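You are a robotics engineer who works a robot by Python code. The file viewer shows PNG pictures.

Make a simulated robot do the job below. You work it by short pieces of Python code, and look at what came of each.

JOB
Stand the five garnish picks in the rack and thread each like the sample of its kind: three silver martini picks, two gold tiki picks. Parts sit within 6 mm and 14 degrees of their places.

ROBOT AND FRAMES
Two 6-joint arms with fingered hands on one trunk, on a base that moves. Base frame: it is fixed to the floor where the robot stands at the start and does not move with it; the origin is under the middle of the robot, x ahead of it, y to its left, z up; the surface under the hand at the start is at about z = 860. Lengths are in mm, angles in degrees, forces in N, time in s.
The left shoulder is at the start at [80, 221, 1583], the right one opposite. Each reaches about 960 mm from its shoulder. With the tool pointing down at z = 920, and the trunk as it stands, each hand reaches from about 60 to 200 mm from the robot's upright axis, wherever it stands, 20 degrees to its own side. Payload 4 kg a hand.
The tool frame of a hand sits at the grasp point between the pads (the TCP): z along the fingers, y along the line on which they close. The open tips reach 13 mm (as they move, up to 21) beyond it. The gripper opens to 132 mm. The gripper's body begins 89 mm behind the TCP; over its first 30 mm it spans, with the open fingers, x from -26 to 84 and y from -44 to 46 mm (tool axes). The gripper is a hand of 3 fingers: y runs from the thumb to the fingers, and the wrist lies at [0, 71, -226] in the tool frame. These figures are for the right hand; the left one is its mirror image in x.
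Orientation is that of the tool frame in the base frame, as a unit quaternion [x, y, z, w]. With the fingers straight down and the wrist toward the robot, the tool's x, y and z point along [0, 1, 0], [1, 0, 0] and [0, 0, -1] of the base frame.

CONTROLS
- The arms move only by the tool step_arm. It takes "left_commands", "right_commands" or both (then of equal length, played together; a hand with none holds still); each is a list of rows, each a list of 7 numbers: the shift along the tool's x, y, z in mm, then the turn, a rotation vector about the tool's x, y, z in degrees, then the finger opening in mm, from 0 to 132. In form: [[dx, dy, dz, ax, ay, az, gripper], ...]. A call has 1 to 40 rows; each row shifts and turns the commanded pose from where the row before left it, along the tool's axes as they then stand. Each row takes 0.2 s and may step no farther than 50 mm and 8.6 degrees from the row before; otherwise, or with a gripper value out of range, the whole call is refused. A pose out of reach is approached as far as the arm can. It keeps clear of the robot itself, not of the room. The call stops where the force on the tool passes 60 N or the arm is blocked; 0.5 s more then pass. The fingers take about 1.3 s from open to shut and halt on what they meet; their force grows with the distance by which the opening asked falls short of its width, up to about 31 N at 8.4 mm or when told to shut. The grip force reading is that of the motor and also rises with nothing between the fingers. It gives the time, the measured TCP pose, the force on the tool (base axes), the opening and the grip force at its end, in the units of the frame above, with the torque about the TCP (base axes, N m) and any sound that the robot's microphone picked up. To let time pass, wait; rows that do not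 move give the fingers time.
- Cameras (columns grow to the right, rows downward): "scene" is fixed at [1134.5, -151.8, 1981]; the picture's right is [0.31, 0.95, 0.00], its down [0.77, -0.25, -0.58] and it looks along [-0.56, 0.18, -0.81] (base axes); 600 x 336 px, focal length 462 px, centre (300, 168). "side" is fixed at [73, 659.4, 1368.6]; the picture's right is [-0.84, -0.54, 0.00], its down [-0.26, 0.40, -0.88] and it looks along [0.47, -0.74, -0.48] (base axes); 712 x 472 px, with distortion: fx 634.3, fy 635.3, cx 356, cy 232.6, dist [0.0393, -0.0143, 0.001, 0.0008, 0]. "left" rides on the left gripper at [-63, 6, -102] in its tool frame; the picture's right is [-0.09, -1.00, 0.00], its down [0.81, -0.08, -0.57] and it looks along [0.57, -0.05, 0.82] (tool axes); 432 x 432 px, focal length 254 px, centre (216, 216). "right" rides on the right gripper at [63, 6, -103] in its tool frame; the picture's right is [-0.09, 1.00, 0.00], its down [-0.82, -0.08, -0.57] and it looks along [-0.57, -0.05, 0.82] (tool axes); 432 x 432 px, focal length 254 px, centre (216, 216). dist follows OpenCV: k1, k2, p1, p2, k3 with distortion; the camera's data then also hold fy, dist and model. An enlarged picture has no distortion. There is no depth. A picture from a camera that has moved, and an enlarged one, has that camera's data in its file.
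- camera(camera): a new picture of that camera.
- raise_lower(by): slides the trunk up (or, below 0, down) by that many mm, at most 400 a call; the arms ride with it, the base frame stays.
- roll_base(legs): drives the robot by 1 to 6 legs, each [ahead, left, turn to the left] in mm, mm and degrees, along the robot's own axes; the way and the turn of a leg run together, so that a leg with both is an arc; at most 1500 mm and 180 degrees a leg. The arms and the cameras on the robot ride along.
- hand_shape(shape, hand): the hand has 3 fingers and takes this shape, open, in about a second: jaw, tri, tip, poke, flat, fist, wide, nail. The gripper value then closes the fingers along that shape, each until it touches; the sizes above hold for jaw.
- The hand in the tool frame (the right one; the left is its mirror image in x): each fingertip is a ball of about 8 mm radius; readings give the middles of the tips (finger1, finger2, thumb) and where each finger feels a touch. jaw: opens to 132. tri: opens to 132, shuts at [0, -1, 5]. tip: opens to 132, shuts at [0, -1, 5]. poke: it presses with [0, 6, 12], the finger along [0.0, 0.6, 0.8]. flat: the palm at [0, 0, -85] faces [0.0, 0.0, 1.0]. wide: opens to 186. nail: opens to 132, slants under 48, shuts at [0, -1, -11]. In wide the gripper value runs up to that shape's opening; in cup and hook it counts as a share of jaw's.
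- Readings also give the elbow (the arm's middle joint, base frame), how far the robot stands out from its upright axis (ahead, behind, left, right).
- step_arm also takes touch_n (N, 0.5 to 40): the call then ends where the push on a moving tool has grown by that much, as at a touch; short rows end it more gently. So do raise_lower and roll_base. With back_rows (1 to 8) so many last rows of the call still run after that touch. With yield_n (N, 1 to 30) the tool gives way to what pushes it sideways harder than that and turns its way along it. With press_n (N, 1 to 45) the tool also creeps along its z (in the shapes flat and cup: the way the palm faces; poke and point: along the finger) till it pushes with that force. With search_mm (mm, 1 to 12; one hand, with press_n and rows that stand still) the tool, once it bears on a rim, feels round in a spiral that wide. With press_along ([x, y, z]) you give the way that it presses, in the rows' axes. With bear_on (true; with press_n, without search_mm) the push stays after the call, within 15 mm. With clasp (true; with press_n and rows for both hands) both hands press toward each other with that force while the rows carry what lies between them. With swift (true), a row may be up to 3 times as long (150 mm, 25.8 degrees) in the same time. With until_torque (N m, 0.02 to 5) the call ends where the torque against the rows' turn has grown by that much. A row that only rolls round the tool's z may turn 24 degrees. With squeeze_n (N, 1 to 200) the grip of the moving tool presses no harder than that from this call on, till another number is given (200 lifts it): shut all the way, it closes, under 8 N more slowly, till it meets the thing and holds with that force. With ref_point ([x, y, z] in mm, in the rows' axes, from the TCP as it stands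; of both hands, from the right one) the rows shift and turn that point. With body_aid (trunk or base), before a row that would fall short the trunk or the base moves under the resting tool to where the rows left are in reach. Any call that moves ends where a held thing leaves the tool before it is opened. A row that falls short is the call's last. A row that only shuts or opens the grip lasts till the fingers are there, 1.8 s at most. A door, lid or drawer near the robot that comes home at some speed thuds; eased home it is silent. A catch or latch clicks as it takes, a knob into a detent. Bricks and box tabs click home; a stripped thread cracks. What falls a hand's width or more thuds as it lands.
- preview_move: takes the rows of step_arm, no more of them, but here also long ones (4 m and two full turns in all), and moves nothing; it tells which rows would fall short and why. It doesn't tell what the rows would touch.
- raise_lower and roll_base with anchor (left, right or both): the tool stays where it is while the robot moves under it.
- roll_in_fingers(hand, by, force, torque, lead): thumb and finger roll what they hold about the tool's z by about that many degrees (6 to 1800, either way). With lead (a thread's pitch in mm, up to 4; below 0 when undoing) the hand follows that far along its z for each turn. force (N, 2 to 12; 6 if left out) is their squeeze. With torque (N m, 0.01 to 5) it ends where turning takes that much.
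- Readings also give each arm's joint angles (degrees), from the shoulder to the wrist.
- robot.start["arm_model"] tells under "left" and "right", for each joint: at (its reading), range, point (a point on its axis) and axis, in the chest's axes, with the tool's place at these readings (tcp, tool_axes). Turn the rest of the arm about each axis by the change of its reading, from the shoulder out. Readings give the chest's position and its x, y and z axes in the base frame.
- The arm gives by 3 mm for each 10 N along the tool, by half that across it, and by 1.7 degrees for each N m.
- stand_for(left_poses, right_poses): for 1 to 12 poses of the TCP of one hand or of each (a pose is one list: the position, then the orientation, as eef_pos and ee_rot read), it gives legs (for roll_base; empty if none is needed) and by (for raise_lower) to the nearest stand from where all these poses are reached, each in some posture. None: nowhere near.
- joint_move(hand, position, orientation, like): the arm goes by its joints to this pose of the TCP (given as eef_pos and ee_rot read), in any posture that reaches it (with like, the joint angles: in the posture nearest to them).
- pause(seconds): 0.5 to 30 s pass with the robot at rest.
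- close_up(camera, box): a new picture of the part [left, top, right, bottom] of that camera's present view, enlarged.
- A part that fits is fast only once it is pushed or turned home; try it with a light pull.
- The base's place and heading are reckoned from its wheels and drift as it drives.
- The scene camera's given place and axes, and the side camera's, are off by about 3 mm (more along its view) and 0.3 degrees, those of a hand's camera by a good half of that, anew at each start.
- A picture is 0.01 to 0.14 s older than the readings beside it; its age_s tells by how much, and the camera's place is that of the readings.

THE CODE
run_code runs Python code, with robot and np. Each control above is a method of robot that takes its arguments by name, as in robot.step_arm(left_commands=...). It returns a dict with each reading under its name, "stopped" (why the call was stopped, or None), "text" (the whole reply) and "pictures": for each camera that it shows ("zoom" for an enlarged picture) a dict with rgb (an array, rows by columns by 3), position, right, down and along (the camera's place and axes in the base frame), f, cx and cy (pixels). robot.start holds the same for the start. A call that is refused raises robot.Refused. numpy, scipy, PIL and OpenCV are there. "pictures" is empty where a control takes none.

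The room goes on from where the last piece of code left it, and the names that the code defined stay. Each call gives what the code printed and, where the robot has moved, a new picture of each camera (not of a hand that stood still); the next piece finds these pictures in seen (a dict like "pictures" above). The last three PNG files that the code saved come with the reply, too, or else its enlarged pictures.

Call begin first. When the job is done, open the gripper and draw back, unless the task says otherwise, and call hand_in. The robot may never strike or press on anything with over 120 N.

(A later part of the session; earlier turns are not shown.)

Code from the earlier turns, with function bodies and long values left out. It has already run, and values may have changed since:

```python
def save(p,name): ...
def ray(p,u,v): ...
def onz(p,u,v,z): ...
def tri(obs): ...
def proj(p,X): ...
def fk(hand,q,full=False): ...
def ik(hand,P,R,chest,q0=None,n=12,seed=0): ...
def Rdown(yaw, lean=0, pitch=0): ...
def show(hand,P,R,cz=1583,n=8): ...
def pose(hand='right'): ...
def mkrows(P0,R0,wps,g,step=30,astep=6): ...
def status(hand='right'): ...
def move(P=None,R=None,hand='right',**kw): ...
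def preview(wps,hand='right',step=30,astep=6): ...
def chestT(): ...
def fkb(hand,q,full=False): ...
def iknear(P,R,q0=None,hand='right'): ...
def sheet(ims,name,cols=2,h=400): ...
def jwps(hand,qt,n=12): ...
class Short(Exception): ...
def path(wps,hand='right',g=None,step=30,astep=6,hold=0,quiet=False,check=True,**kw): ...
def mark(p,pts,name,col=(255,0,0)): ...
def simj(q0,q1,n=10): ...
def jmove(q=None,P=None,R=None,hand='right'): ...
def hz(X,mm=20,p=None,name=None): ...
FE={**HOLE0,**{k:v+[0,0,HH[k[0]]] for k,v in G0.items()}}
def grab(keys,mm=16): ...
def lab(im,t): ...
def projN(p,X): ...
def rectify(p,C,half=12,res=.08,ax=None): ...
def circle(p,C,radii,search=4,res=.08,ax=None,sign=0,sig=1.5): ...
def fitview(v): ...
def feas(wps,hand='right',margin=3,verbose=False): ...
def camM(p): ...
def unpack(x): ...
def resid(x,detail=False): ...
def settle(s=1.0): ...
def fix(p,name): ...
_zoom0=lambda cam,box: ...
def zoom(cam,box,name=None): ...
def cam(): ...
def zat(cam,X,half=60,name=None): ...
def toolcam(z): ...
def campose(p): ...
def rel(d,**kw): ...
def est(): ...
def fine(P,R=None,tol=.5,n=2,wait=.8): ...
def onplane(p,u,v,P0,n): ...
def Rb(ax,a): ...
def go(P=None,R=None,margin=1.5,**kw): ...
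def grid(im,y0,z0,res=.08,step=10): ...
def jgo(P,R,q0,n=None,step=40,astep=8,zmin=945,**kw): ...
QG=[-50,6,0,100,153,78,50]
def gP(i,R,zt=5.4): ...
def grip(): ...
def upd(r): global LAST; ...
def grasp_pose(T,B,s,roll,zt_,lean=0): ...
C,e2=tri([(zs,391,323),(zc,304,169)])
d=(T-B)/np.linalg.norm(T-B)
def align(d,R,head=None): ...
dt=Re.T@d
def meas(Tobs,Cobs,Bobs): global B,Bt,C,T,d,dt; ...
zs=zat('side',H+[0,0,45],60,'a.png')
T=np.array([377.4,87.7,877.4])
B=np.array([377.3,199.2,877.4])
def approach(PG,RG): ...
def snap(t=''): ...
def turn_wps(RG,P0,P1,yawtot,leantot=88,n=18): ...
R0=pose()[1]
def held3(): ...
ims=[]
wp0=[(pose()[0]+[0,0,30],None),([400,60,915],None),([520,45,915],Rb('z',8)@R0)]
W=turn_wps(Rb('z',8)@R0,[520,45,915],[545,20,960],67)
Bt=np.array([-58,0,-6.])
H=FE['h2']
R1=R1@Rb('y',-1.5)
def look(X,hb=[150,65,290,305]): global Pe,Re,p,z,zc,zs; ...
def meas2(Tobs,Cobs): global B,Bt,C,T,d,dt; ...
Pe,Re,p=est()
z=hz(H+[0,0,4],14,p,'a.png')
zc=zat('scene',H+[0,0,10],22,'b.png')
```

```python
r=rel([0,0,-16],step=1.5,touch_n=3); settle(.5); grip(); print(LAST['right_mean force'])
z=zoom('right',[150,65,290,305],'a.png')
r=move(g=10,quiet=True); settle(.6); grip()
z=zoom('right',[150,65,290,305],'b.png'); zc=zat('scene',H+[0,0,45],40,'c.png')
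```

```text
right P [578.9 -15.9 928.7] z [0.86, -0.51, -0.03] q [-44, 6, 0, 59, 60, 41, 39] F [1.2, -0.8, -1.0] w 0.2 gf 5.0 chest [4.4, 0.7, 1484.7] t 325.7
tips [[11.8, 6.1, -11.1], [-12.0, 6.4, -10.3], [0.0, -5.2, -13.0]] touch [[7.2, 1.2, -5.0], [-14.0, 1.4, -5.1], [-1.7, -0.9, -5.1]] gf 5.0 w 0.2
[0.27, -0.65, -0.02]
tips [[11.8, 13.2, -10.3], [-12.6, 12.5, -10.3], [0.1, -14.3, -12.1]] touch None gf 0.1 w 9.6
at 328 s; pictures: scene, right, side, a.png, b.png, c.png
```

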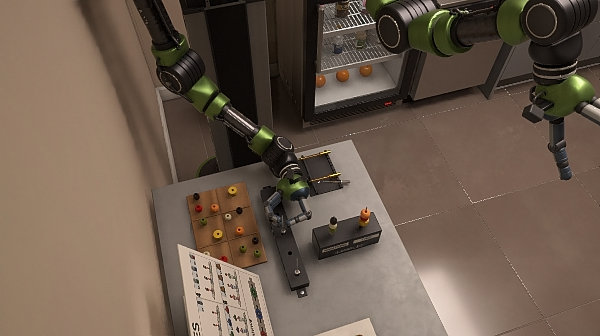

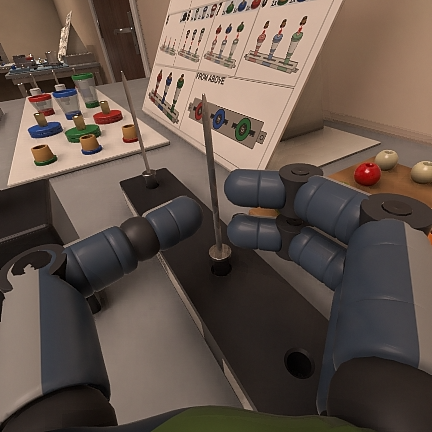

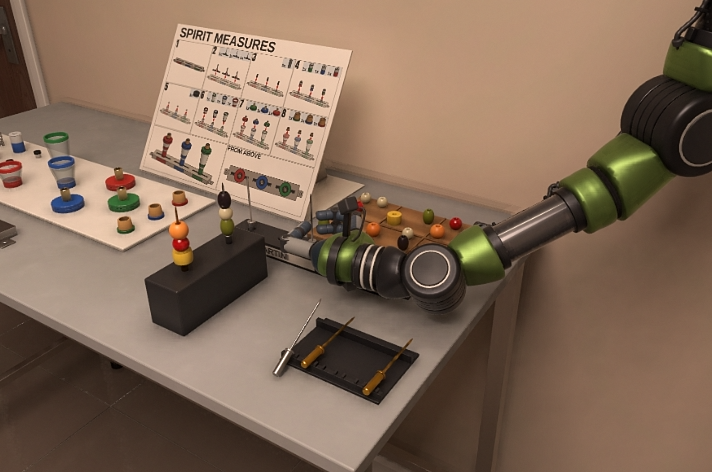

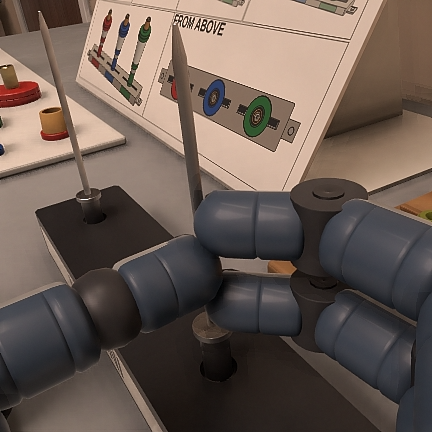

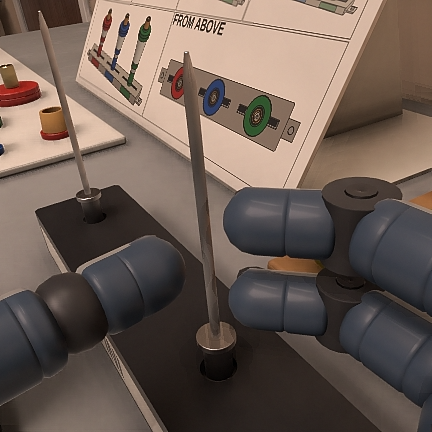

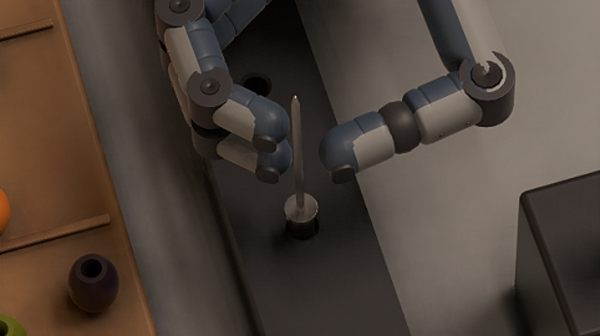

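```python
Pe,Re,p=est()
meas2([(z,187,52),(zc,295,96)],[(z,216,336),(zc,301,207)])
R1=Rb('z',8)@Re
S=B+d*81
Pg=S-R1@np.array([0,0,-6.0])
go(Pg,R1,step=4,astep=2); Pe,Re,p=fine(Pg,None,n=1); print(Pg,Pe,Re.T@(S-Pe))
r=move(g=0,squeeze_n=5,quiet=True); settle(.8); grip()
z=zoom('right',[150,120,290,330],'a.png')
if held3():
    rel([0,0,27],step=2.5); settle(.6); grip(); z=zoom('right',[150,120,290,330],'b.png')
```

```text
T [575.2 -16.2 978.8] C [575.2 -16.2 900.4] B [575.2 -16.2 867.1] err [0.7, 0.7, 0.6, 0.6] len 78.4 d [-0.0, -0.0, 1.0] tilt 0.0 Bt [-62.3   0.8  -1.9] [1.0, 0.005, -0.025]
right P [580.1 -20.3 948.6] z [0.92, -0.38, -0.02] q [-40, -1, 0, 70, 52, 29, 43] F [0.5, -0.6, 0.5] w 9.6 gf 0.0 chest [3.3, 2.7, 1485.7] t 329.5
[580.7 -18.5 948. ] [580.2 -18.3 948. ] [-0.1 -0.  -5.5]
tips [[11.8, 5.5, -12.5], [-11.8, 4.3, -12.0], [0.3, -5.0, -12.9]] touch None gf 4.8 w 0.0
at 334 s; pictures: scene, right, side, a.png
```

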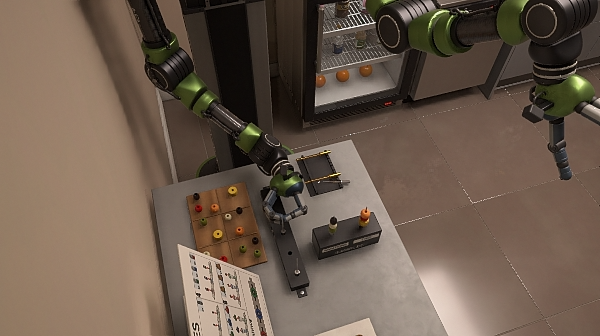

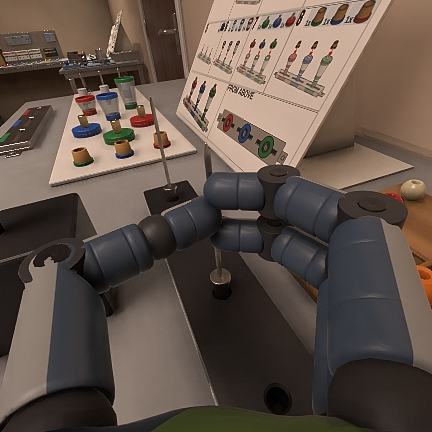

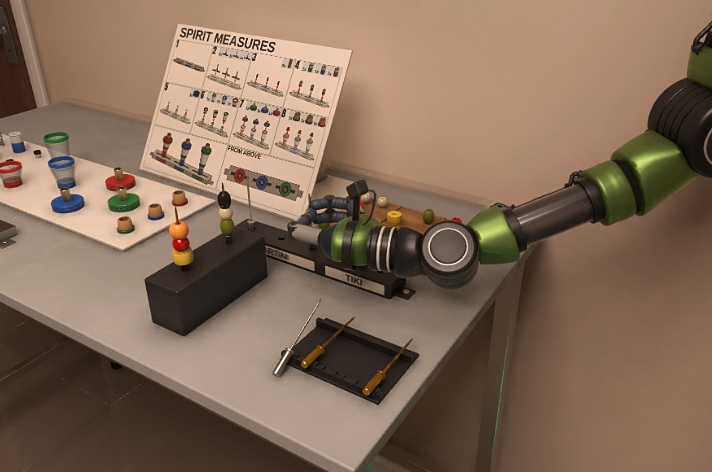

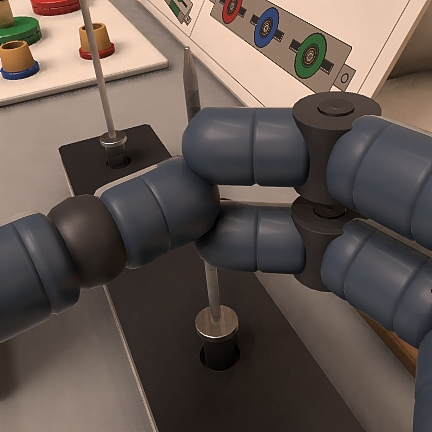

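```python
r=move(g=9,quiet=True); settle(.6)
look(H+[0,0,55],[150,120,290,330])
```

```text
at 335 s; pictures: scene, right, side, a.png, b.png, c.png
```

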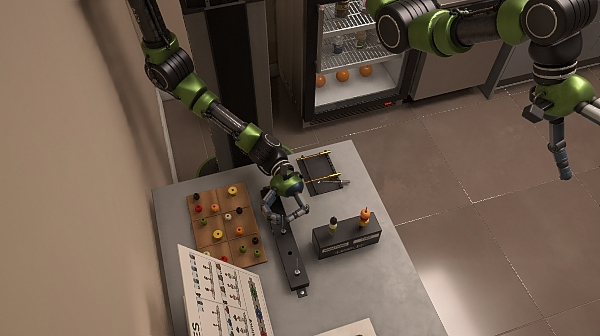

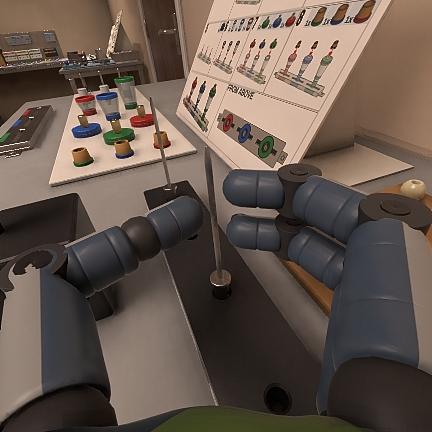

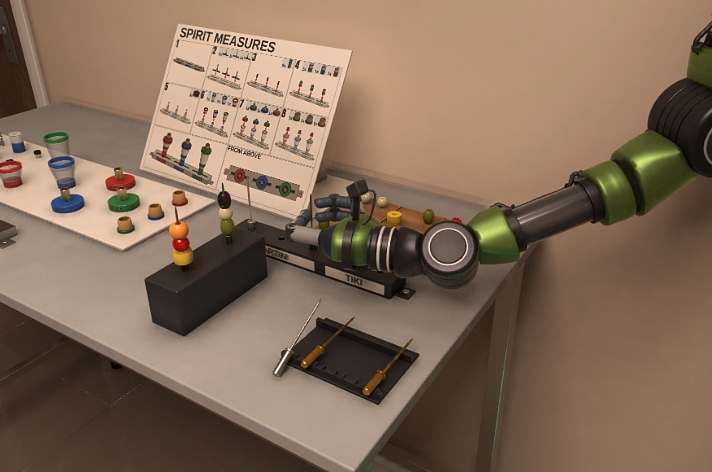

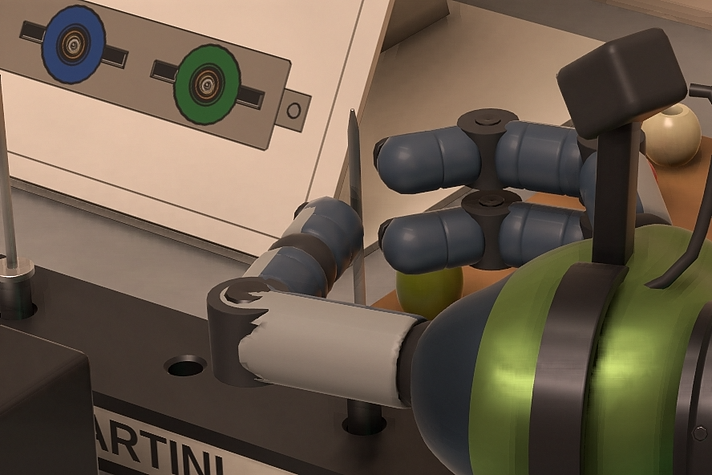

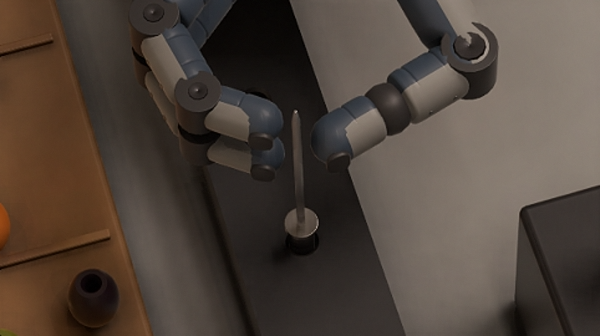

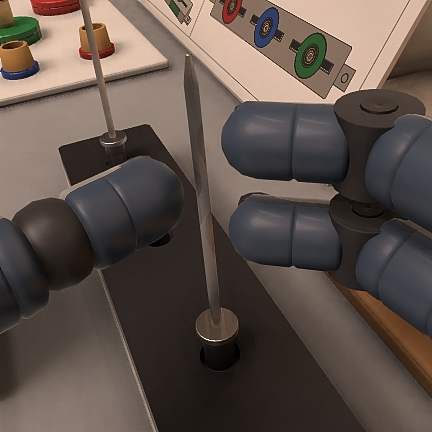

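```python
meas2([(z,189,55),(zc,296,110),(zs,353,109)],[(z,217,324),(zc,301,221)])
S=B+d*81; St=Re.T@(S-Pe); print(St)
rel(Re@np.array([0,St[1],St[2]+8.2]),quiet=True); settle(.7); Pe,Re,p=est(); print(Re.T@(S-Pe))
r=move(g=0,squeeze_n=5,quiet=True); settle(.8); grip(); settle(1); grip()
z=zoom('right',[150,120,290,330],'a.png')
if held3():
    rel([0,0,10],step=2); settle(.6); grip(); z=zoom('right',[150,120,290,330],'b.png')
```

```text
T [574.8 -15.6 977.8] C [574.6 -15.7 899.6] B [574.5 -15.8 866.3] err [0.7, 0.5, 0.4, 0.3, 0.3] len 78.2 d [0.003, 0.002, 1.0] tilt 0.2 Bt [-81.8  -0.9  -4.2] [1.0, 0.006, -0.024]
[-0.9 -0.5 -6.1]
[-0.9  1.  -9.1]
tips [[11.5, 5.1, -11.2], [-12.5, 6.0, -11.0], [0.0, -5.3, -14.2]] touch [[10.5, 0.5, -4.3], [-8.9, 0.6, -4.8], [-0.2, -0.8, -7.4]] gf 4.9 w 0.1
tips [[11.5, 5.1, -11.2], [-12.5, 6.0, -11.0], [0.0, -5.3, -14.2]] touch [[10.0, -0.2, -5.2], [-9.1, 0.5, -5.7], [0.5, -1.2, -6.9]] gf 5.0 w 0.1
right P [582.4 -17.7 957.9] z [0.93, -0.38, -0.02] q [-40, -1, 0, 72, 54, 28, 41] F [0.4, -0.4, -0.1] w 0.1 gf 5.3 chest [3.5, 2.8, 1485.7] t 340.8
tips [[11.5, 5.1, -11.2], [-12.5, 6.0, -11.0], [0.1, -6.4, -12.7]] touch [[7.9, 0.0, -5.8], [-13.2, 0.0, -5.1], [1.1, -2.5, -6.5]] gf 5.2 w 0.1
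at 341 s; pictures: scene, right, side, a.png, b.png
```

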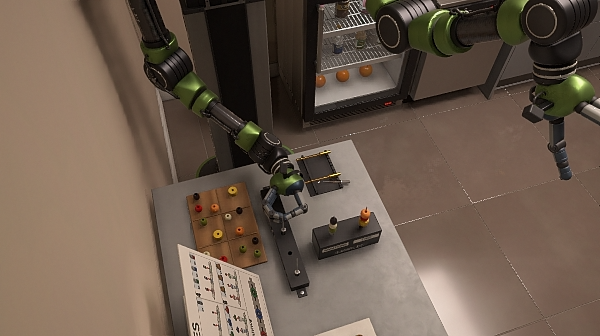

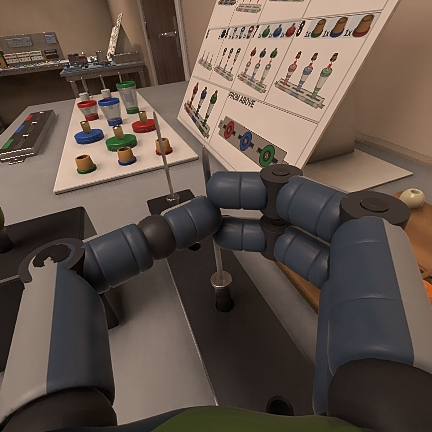

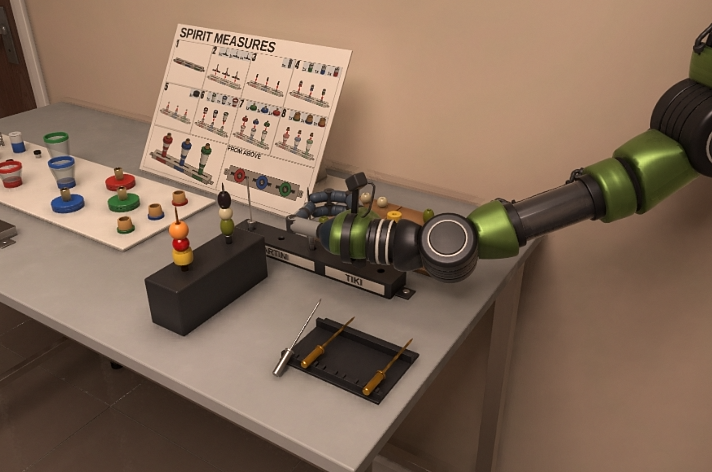

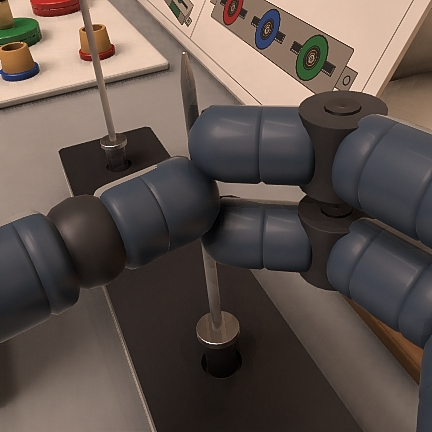

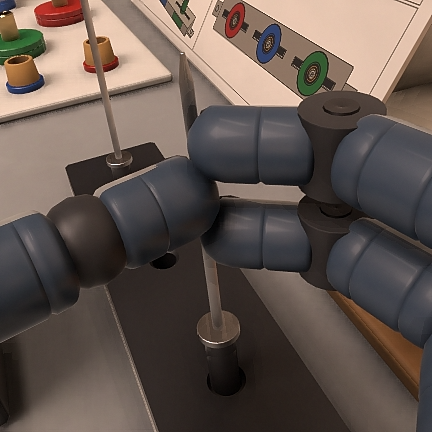

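```python
rel(Re@np.array([0,0.5,-3.3]),step=1.5,quiet=True); settle(1); grip()
assert held3()
rel([0,0,14],step=2,quiet=True); settle(.5); grip()
assert held3()
H=FE['h3']
rel([60,0,0],step=5); settle(.8); grip()
look(H+[0,0,55],[150,120,290,345])
```

```text
tips [[11.5, 5.1, -11.2], [-12.5, 6.0, -11.0], [0.1, -6.4, -12.7]] touch [[7.5, -0.2, -6.1], [-14.8, 0.0, -5.3], [-0.9, -1.7, -6.0]] gf 5.0 w 0.1
tips [[11.5, 5.1, -11.2], [-12.5, 6.0, -11.0], [0.1, -6.4, -12.7]] touch [[9.2, 0.2, -5.7], [-12.2, -0.3, -6.8], [-0.7, -1.6, -6.6]] gf 5.0 w 0.1
right P [638.7 -16.2 971.9] z [0.93, -0.38, -0.02] q [-35, 6, 0, 67, 48, 23, 46] F [0.1, 0.2, 0.6] w 0.1 gf 5.0 chest [4.8, 2.3, 1484.3] t 348.5
tips [[11.5, 5.1, -11.2], [-12.5, 6.0, -11.0], [0.1, -6.4, -12.7]] touch [[9.9, -0.2, -4.9], [-13.7, -0.3, -5.4], [-1.3, -1.9, -5.2]] gf 5.2 w 0.1
at 349 s; pictures: scene, right, side, a.png, b.png, c.png
```

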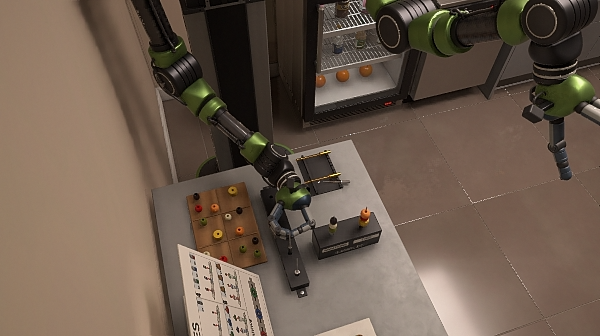

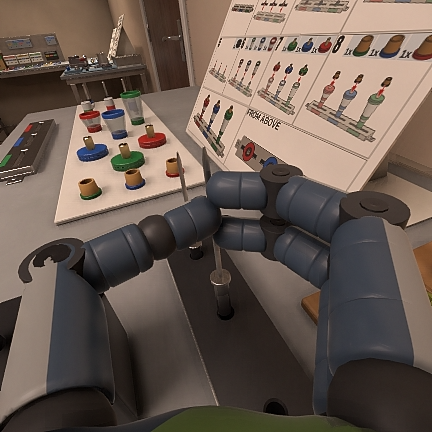

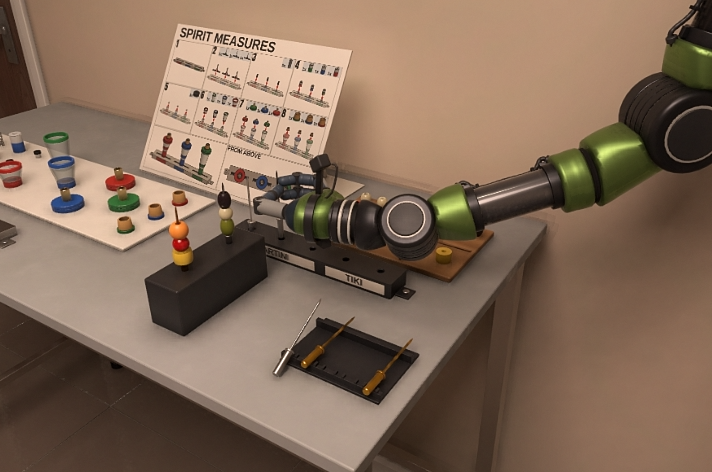

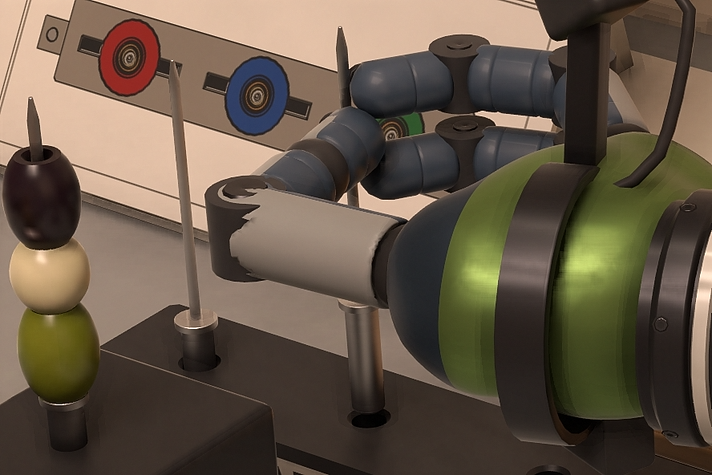

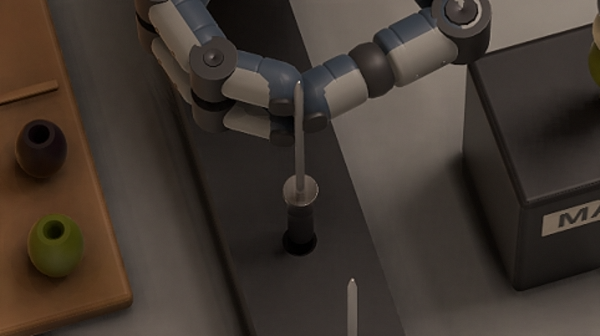

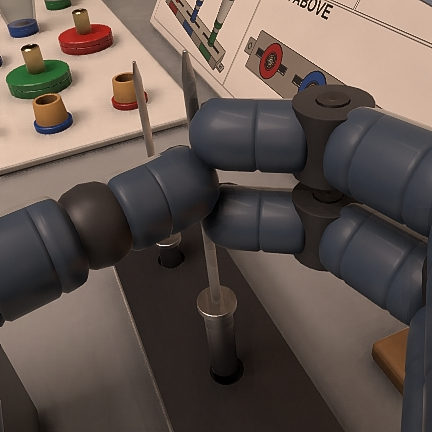

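```python
meas([(z,185,51),(zc,298,80),(zs,339,26)],[(z,216,299),(zc,300,189)],[(zs,368,407),(zc,300,236)])
rel(H+[0,0,1.5]-B,step=2); settle(.6)
r=rel([0,0,-14],step=1.5,touch_n=3); settle(.4); grip()
z=zoom('right',[150,120,290,345],'a.png')
assert not r.get('stopped')
r=move(g=10,quiet=True); settle(.6)
rel([0,0,75],step=8); settle(.5)
zs=zat('side',H+[0,0,55],62,'b.png')
```

```text
T [ 635.3  -14.5 1001.6] C [634.7 -15.  923.7] B [635.6 -15.4 889.1] err [0.8, 0.4, 0.7, 0.4, 0.4, 0.0, 0.0] len 112.5 34.6 d [-0.002, 0.008, 1.0] tilt 0.5 Bt [-82.9  -0.6  -1.5] [0.999, -0.005, -0.032]
right P [639.6 -17.1 969.1] z [0.93, -0.38, -0.02] q [-35, 6, 0, 67, 48, 24, 46] F [0.1, -0.3, 0.0] w 0.1 gf 4.7 chest [4.7, 2.3, 1484.3] t 349.7
right P [639.1 -16.  957. ] z [0.92, -0.38, -0.02] q [-35, 7, 0, 63, 43, 26, 51] F [-0.4, -0.1, -0.1] w 0.1 gf 5.5 chest [4.7, 2.3, 1484.3] t 352.7
Traceback (most recent call last):
  File "code73", line 4, in <module>
    r=rel([0,0,-14],step=1.5,touch_n=3); settle(.4); grip()
                                         ~~~~~~^^^^
  File "code26", line 5, in settle
    return upd(robot.pause(seconds=s))
               ~~~~~~~~~~~^^^^^^^^^^^
Refused: 0.4 is not a number from 0.5 to 30
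at 353 s; pictures: scene, right, side
```

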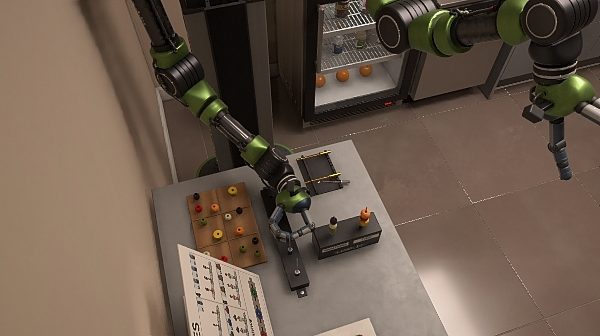

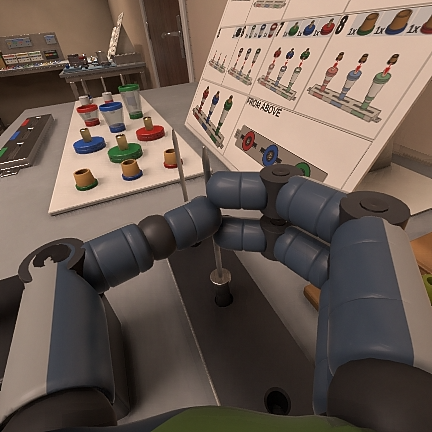

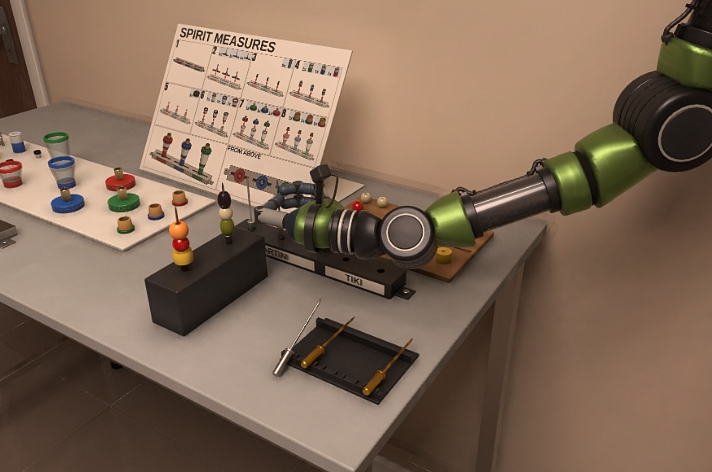

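```python
r=rel([0,0,-3],step=1.5,touch_n=3,quiet=True)
r=move(g=10,quiet=True); settle(.6)
rel([0,0,80],step=8); settle(.5)
zs=zat('side',H+[0,0,55],62,'c.png')
go([560,-5,1050],None)
jgo([440,90,1000],Rb('y',5)@Rdown(180,15),QG,g=30); settle()
Pe,Re,p=est(); z=hz([462,165,890],62,p,'a.png'); zs=zat('side',[462,165,890],62,'b.png'); zc=zat('scene',[462,165,890],40,'c.png')
```

```text
right P [ 637.7  -16.2 1032.9] z [0.92, -0.38, -0.02] q [-35, 2, 0, 82, 75, 18, 16] F [-0.3, -0.2, -0.2] w 9.8 gf 0.1 chest [4.5, 2.2, 1484.3] t 357.8
right P [ 562.3   -5.  1049.5] z [0.93, -0.38, -0.03] q [-44, -6, 0, 94, 88, 26, 4] F [-0.4, 0.3, 0.5] w 9.8 gf 0.1 chest [4.3, 2.1, 1484.3] t 359.5
right P [ 439.9   89.7 1000.4] z [-0.08, -0.27, -0.96] q [-50, 17, 0, 94, 145, 95, 36] F [0.2, 0.0, -0.1] w 30.2 gf 0.0 chest [4.7, 2.7, 1484.3] t 364.0
at 365 s; pictures: scene, right, side, a.png, b.png, c.png
```

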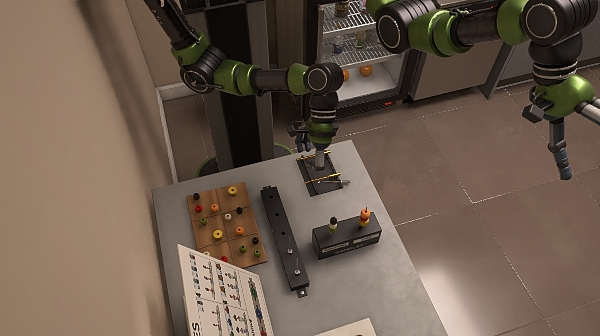

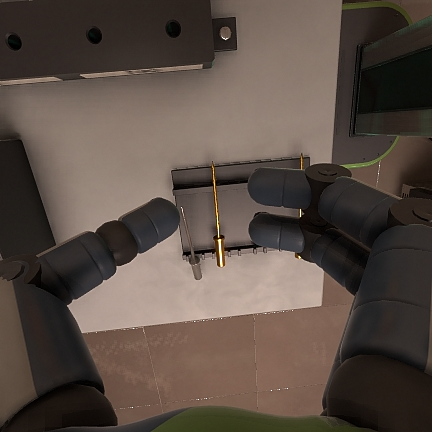

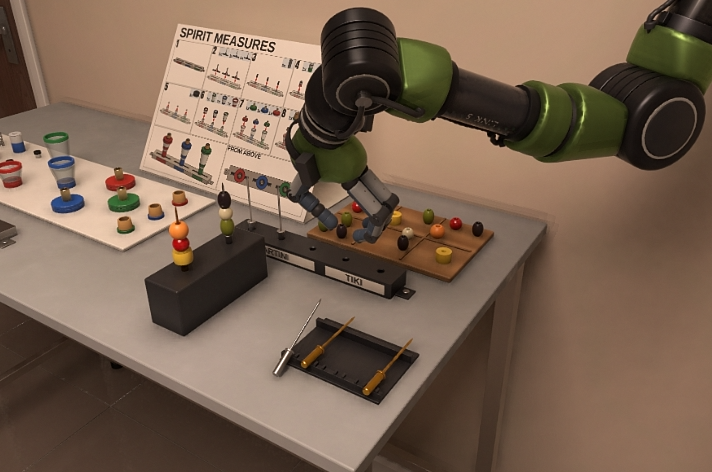

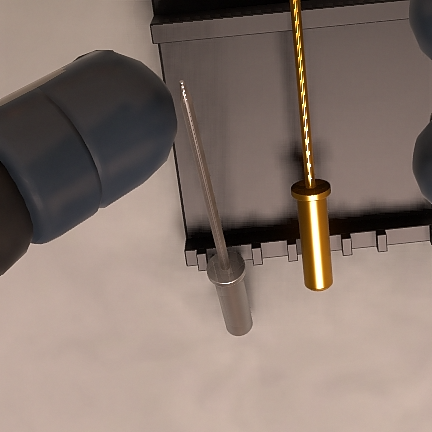

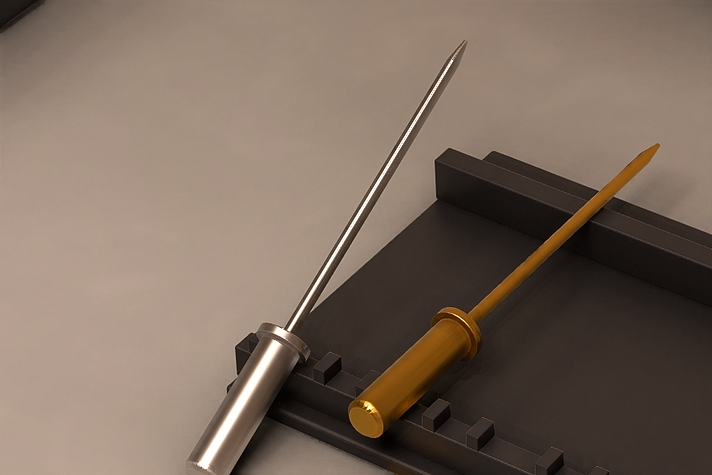

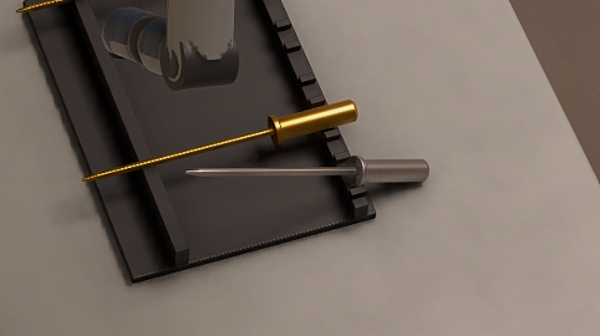

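```python
meas2([(z,182,80),(zs,465,40),(zc,186,173)],[(z,226,266),(zs,286,337),(zc,355,171)])
R1=Rdown(180,0)
go([470,200,990],R1,g=9)
go([B[0]+17,B[1]+29,900],R1,step=15)
go([B[0]+17,B[1]+29,872],R1,step=6); Pe,Re,p=fine([B[0]+17,B[1]+29,872],R1,n=1)
r=rel([0,0,-15],step=1,touch_n=2); settle(.6); print(LAST['right_mean force'],est()[0]); grip()
zs=zat('side',[462,205,880],62,'a.png'); z=zoom('right',[160,90,300,230],'b.png')
```

```text
T [464.9 117.7 911.9] C [462.8 188.5 878.4] B [461.9 218.6 864.2] err [1.0, 0.6, 0.5, 0.8, 0.4, 0.7] len 78.3 d [0.027, -0.904, 0.428] tilt 64.7 Bt [-159.3  -33.8   95.2] [0.985, 0.008, -0.175]
right P [469.4 200.1 988.7] z [-0.0, 0.0, -1.0] q [-53, 24, 0, 83, 149, 81, 51] F [0.2, -0.7, 0.3] w 10.4 gf 0.1 chest [4.3, 1.2, 1485.6] t 366.6
right P [478.9 247.3 902.6] z [-0.0, 0.0, -1.0] q [-55, 32, 0, 56, 145, 66, 64] F [0.2, -0.8, 0.1] w 8.9 gf 0.0 chest [4.5, 1.7, 1485.6] t 368.6
right P [480.2 247.5 869.9] z [0.0, -0.0, -1.0] q [-55, 34, 0, 47, 142, 61, 69] F [-0.6, 0.4, 0.3] w 8.9 gf 0.0 chest [4.4, 1.7, 1485.6] t 370.5
STOPPED: stopped in row 15 (right hand): the force on the tool changed by as much as was asked; the commanded pose now lies on the row's line, as far along as the tool got
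right P [477.3 247.5 857.9] z [0.0, -0.0, -1.0] q [-55, 34, 0, 43, 142, 58, 70] F [-0.1, 0.4, 0.8] w 8.9 gf 0.0 chest [3.6, 2.7, 1484.8] t 376.6
[0.14, 0.03, 0.77] [477.7 246.8 858.4]
tips [[12.3, 13.3, -10.4], [-12.3, 12.4, -11.2], [-0.1, -14.3, -12.1]] touch [None, None, [-1.5, -11.9, -1.5]] gf 0.0 w 8.9
at 377 s; pictures: scene, right, side, a.png, b.png
```

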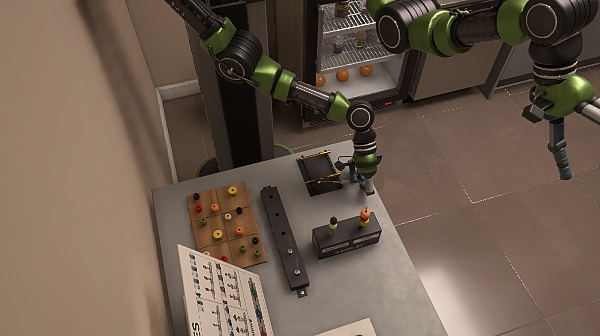

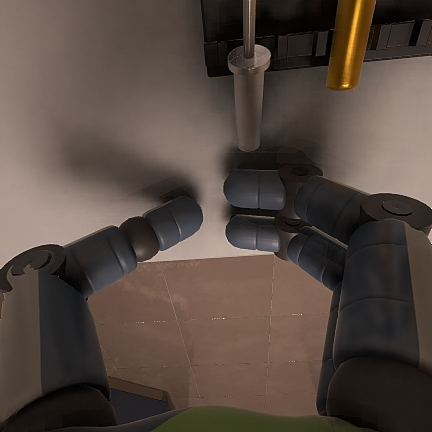

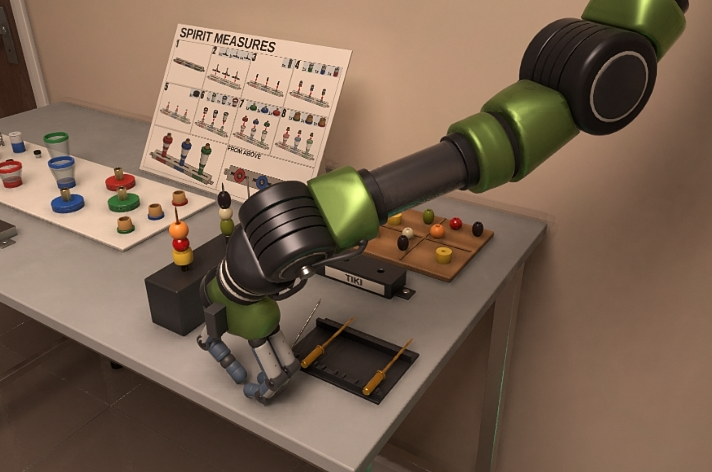

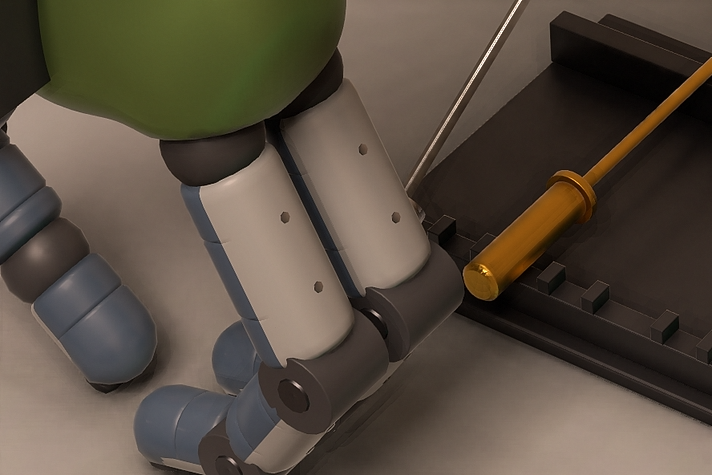

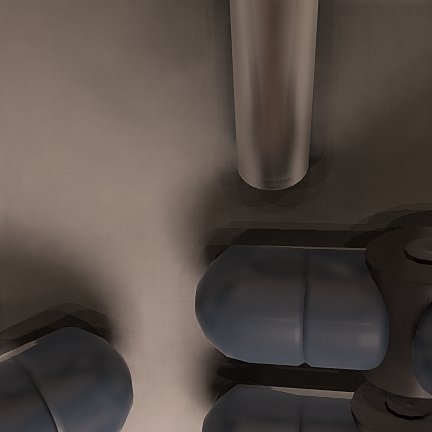

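```python
rel([1.5,0,1.3],quiet=True); ims=[]
for k in range(3):
    r=rel([0,[-8,-3.5,-3.5][k],0],step=.8,touch_n=3); settle(.5); grip()
    ims.append(zoom('right',[150,0,340,230])['rgb'])
    if r.get('stopped'): break
sheet(ims,'a.png',cols=3,h=432); zc=zat('scene',[462,165,890],40,'b.png')
```

```text
right P [480.2 239.  860.8] z [0.0, -0.0, -1.0] q [-55, 33, 0, 46, 142, 59, 69] F [-0.7, 0.1, 0.0] w 9.5 gf 0.0 chest [3.6, 2.6, 1484.8] t 380.3
tips [[12.3, 13.3, -10.4], [-12.3, 12.4, -11.2], [-0.5, -13.9, -11.8]] touch None gf 0.0 w 9.5
right P [480.3 235.6 858.6] z [0.0, -0.0, -1.0] q [-54, 32, 0, 48, 142, 60, 68] F [0.5, 0.0, -0.3] w 9.5 gf 0.0 chest [3.6, 2.5, 1484.8] t 382.2
tips [[12.3, 13.3, -10.4], [-12.3, 12.4, -11.2], [-0.5, -13.9, -11.8]] touch None gf 0.1 w 9.5
right P [480.1 232.7 860.1] z [0.0, -0.0, -1.0] q [-54, 31, 0, 49, 143, 60, 68] F [0.4, 0.3, 0.5] w 9.5 gf 0.1 chest [3.6, 2.6, 1484.8] t 384.3
tips [[12.3, 13.3, -10.4], [-12.3, 12.4, -11.2], [-0.5, -13.9, -11.8]] touch None gf 0.0 w 9.5
at 385 s; pictures: scene, right, side, a.png, b.png
```

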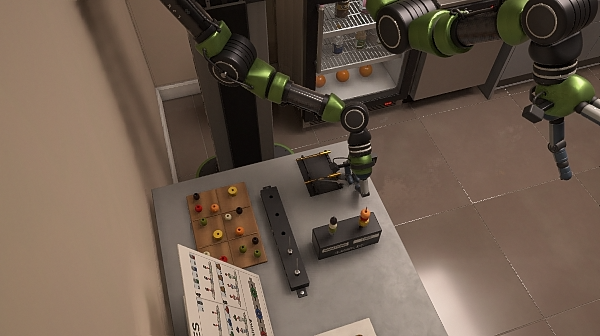

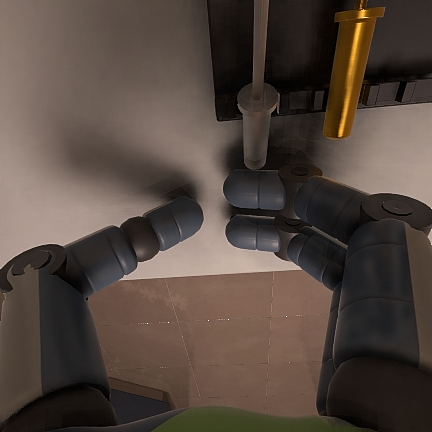

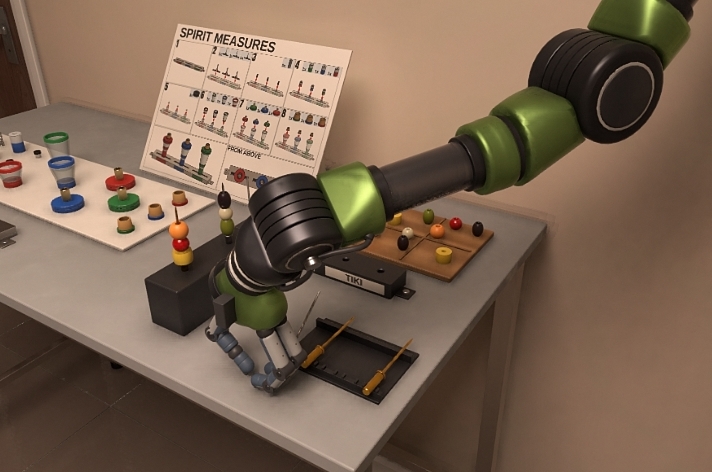

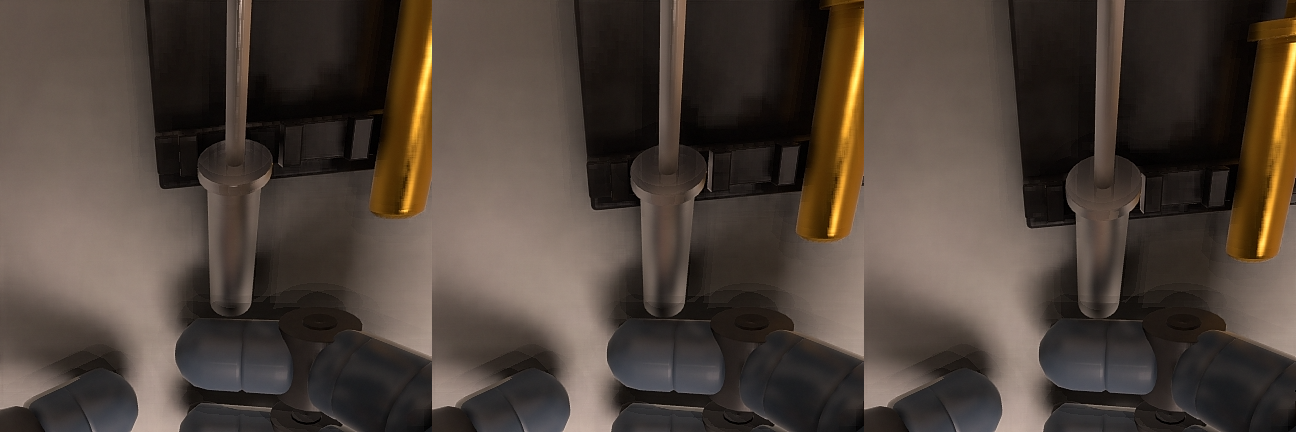

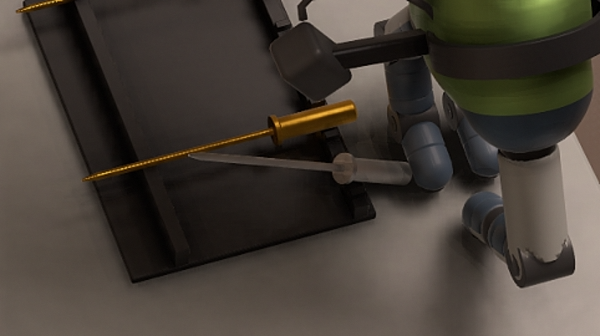

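```python
ims=[]
for k in range(3):
    r=rel([0,0,6],step=.7,quiet=True); settle(.5)
    ims.append(zoom('right',[150,0,340,230])['rgb'])
sheet(ims,'a.png',cols=3,h=432); zc=zat('scene',[462,165,890],40,'b.png')
```

```text
at 393 s; pictures: scene, right, side, a.png, b.png
```

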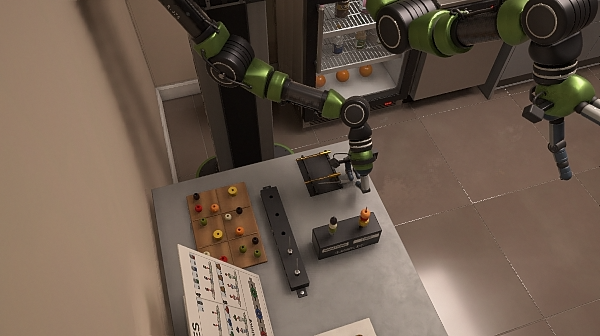

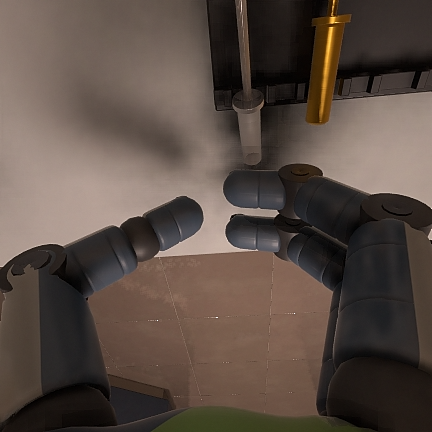

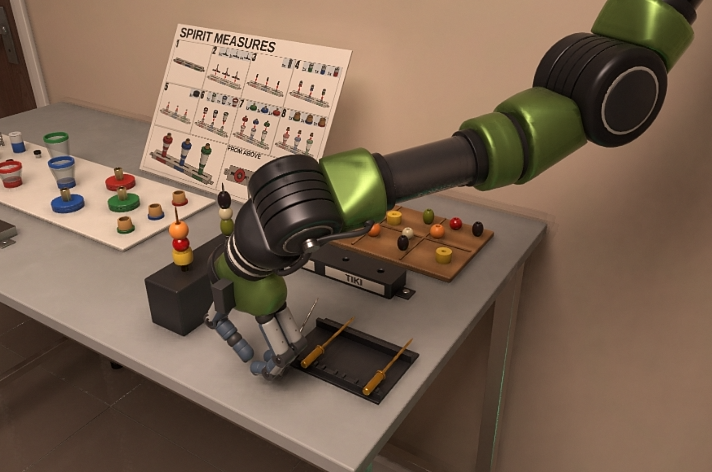

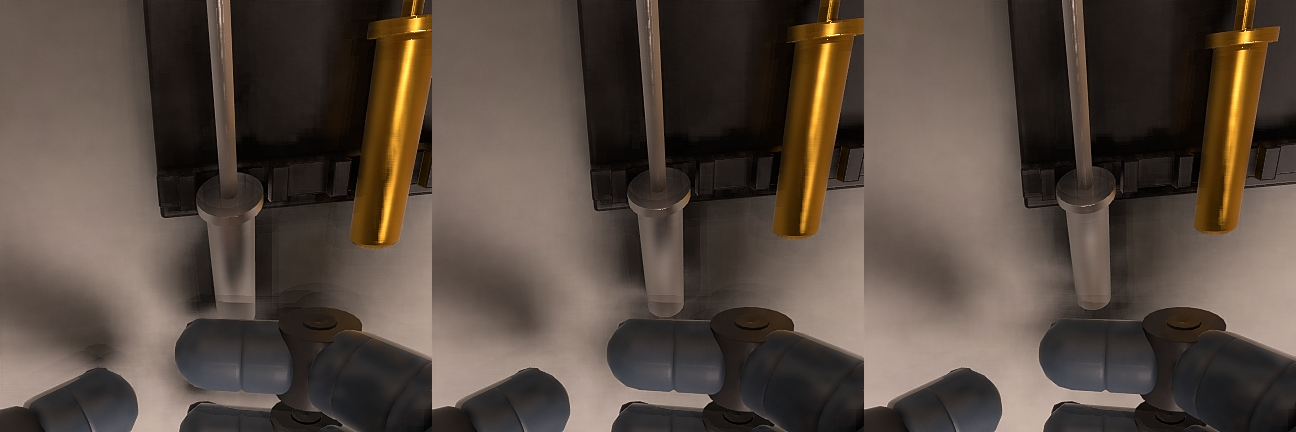

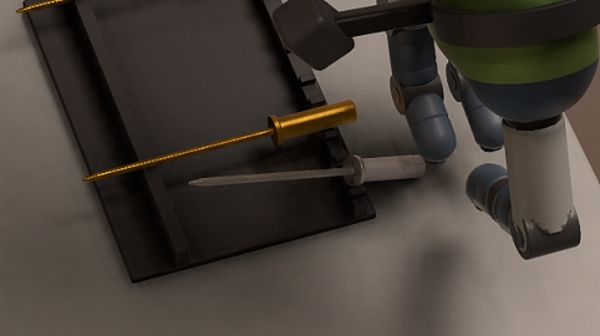

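```python
rel([0,0,45],step=8,quiet=True); go([440,170,990],Rdown(180,10),g=30); settle()
Pe,Re,p=est(); z=hz([462,185,880],30,p,'a.png'); zs=zat('side',[462,168,885],62,'b.png'); zc=zat('scene',[462,165,890],40,'c.png')
```

```text
right P [441.7 167.7 989.4] z [0.0, -0.17, -0.99] q [-56, 22, 0, 85, 143, 88, 47] F [0.4, -0.2, 0.1] w 30.1 gf 0.1 chest [3.3, 2.2, 1484.8] t 396.0
at 397 s; pictures: scene, right, side, a.png, b.png, c.png
```

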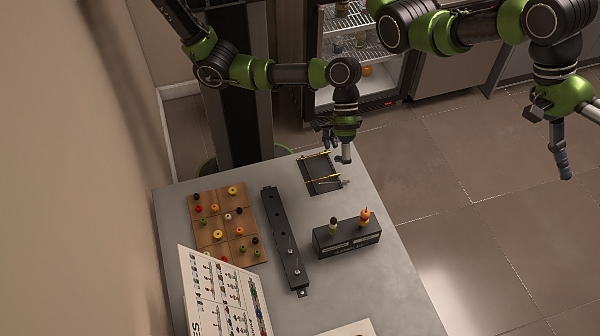

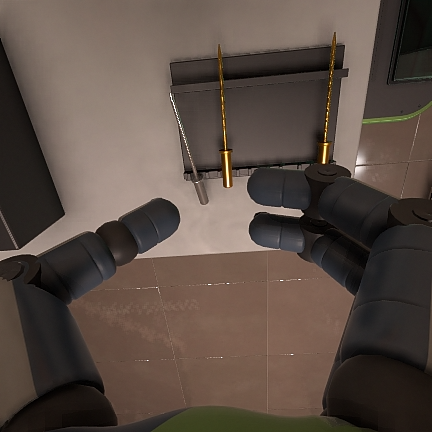

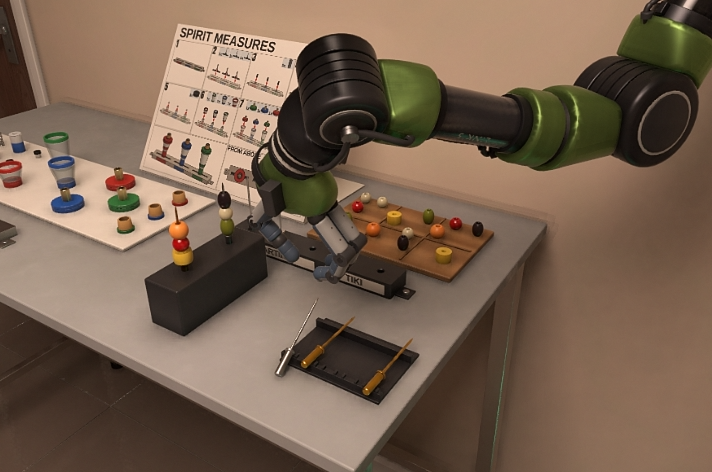

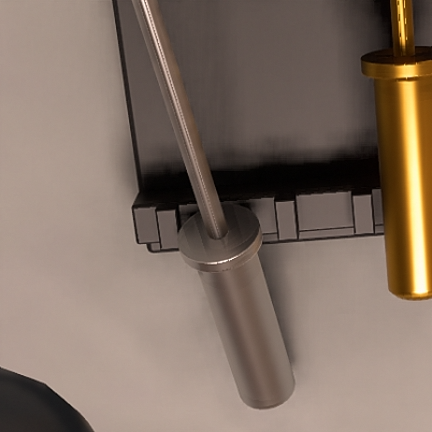

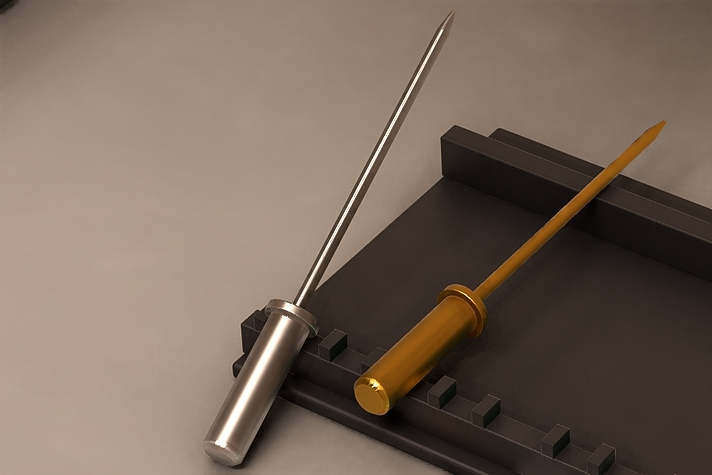

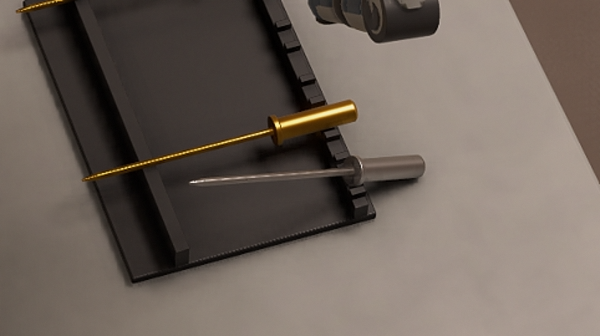

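```python
meas2([(zs,455,10),(zc,190,183)],[(z,219,232),(zs,298,307),(zc,353,169)])
R1=Rb('y',-10)@Rdown(180,0)
yc=146; S=C+d*((yc-C[1])/d[1]); print('shaft at',S)
bar=np.array([12,22,-4.5])
def barP(X): return np.array(X)-R1@bar
go(barP(S+[0,0,45]),R1,g=9,step=15); go(barP(S+[0,0,7]),R1,step=6)
Pe,Re,p=fine(barP(S+[0,0,7]),R1,n=1)
ims=[zat('side',[462,160,885],62)['rgb']]
rel([-.5,-4,-14],step=1,touch_n=2); settle(.5); ims.append(zat('side',[462,160,885],62)['rgb'])
sheet(ims,'a.png'); z=zoom('right',[170,100,330,330],'b.png')
```

```text
T [469.8 118.  912.4] C [462.3 187.6 880. ] B [459.  217.6 866. ] err [0.2, 0.2, 0.6, 0.4, 0.9] len 77.1 d [0.097, -0.902, 0.42] tilt 65.2 Bt [-70.1 -17.  113.1] [0.961, -0.096, -0.259]
shaft at [466.8 146.  899.3]
right P [489.4 159.7 943.9] z [0.17, -0.0, -0.99] q [-52, 16, 0, 84, 140, 69, 56] F [-0.5, 0.2, -0.6] w 10.8 gf 0.1 chest [4.9, 2.2, 1485.2] t 398.6
right P [488.1 158.1 905.6] z [0.17, 0.0, -0.98] q [-52, 15, 0, 78, 138, 64, 61] F [-0.2, -0.3, -0.2] w 9.0 gf 0.0 chest [4.9, 2.2, 1485.2] t 400.5
right P [487.9 153.5 891.9] z [0.17, 0.0, -0.98] q [-52, 15, 0, 77, 137, 62, 62] F [-0.2, 0.3, 0.1] w 9.0 gf 0.1 chest [4.9, 2.2, 1485.2] t 405.7
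at 406 s; pictures: scene, right, side, a.png, b.png
```

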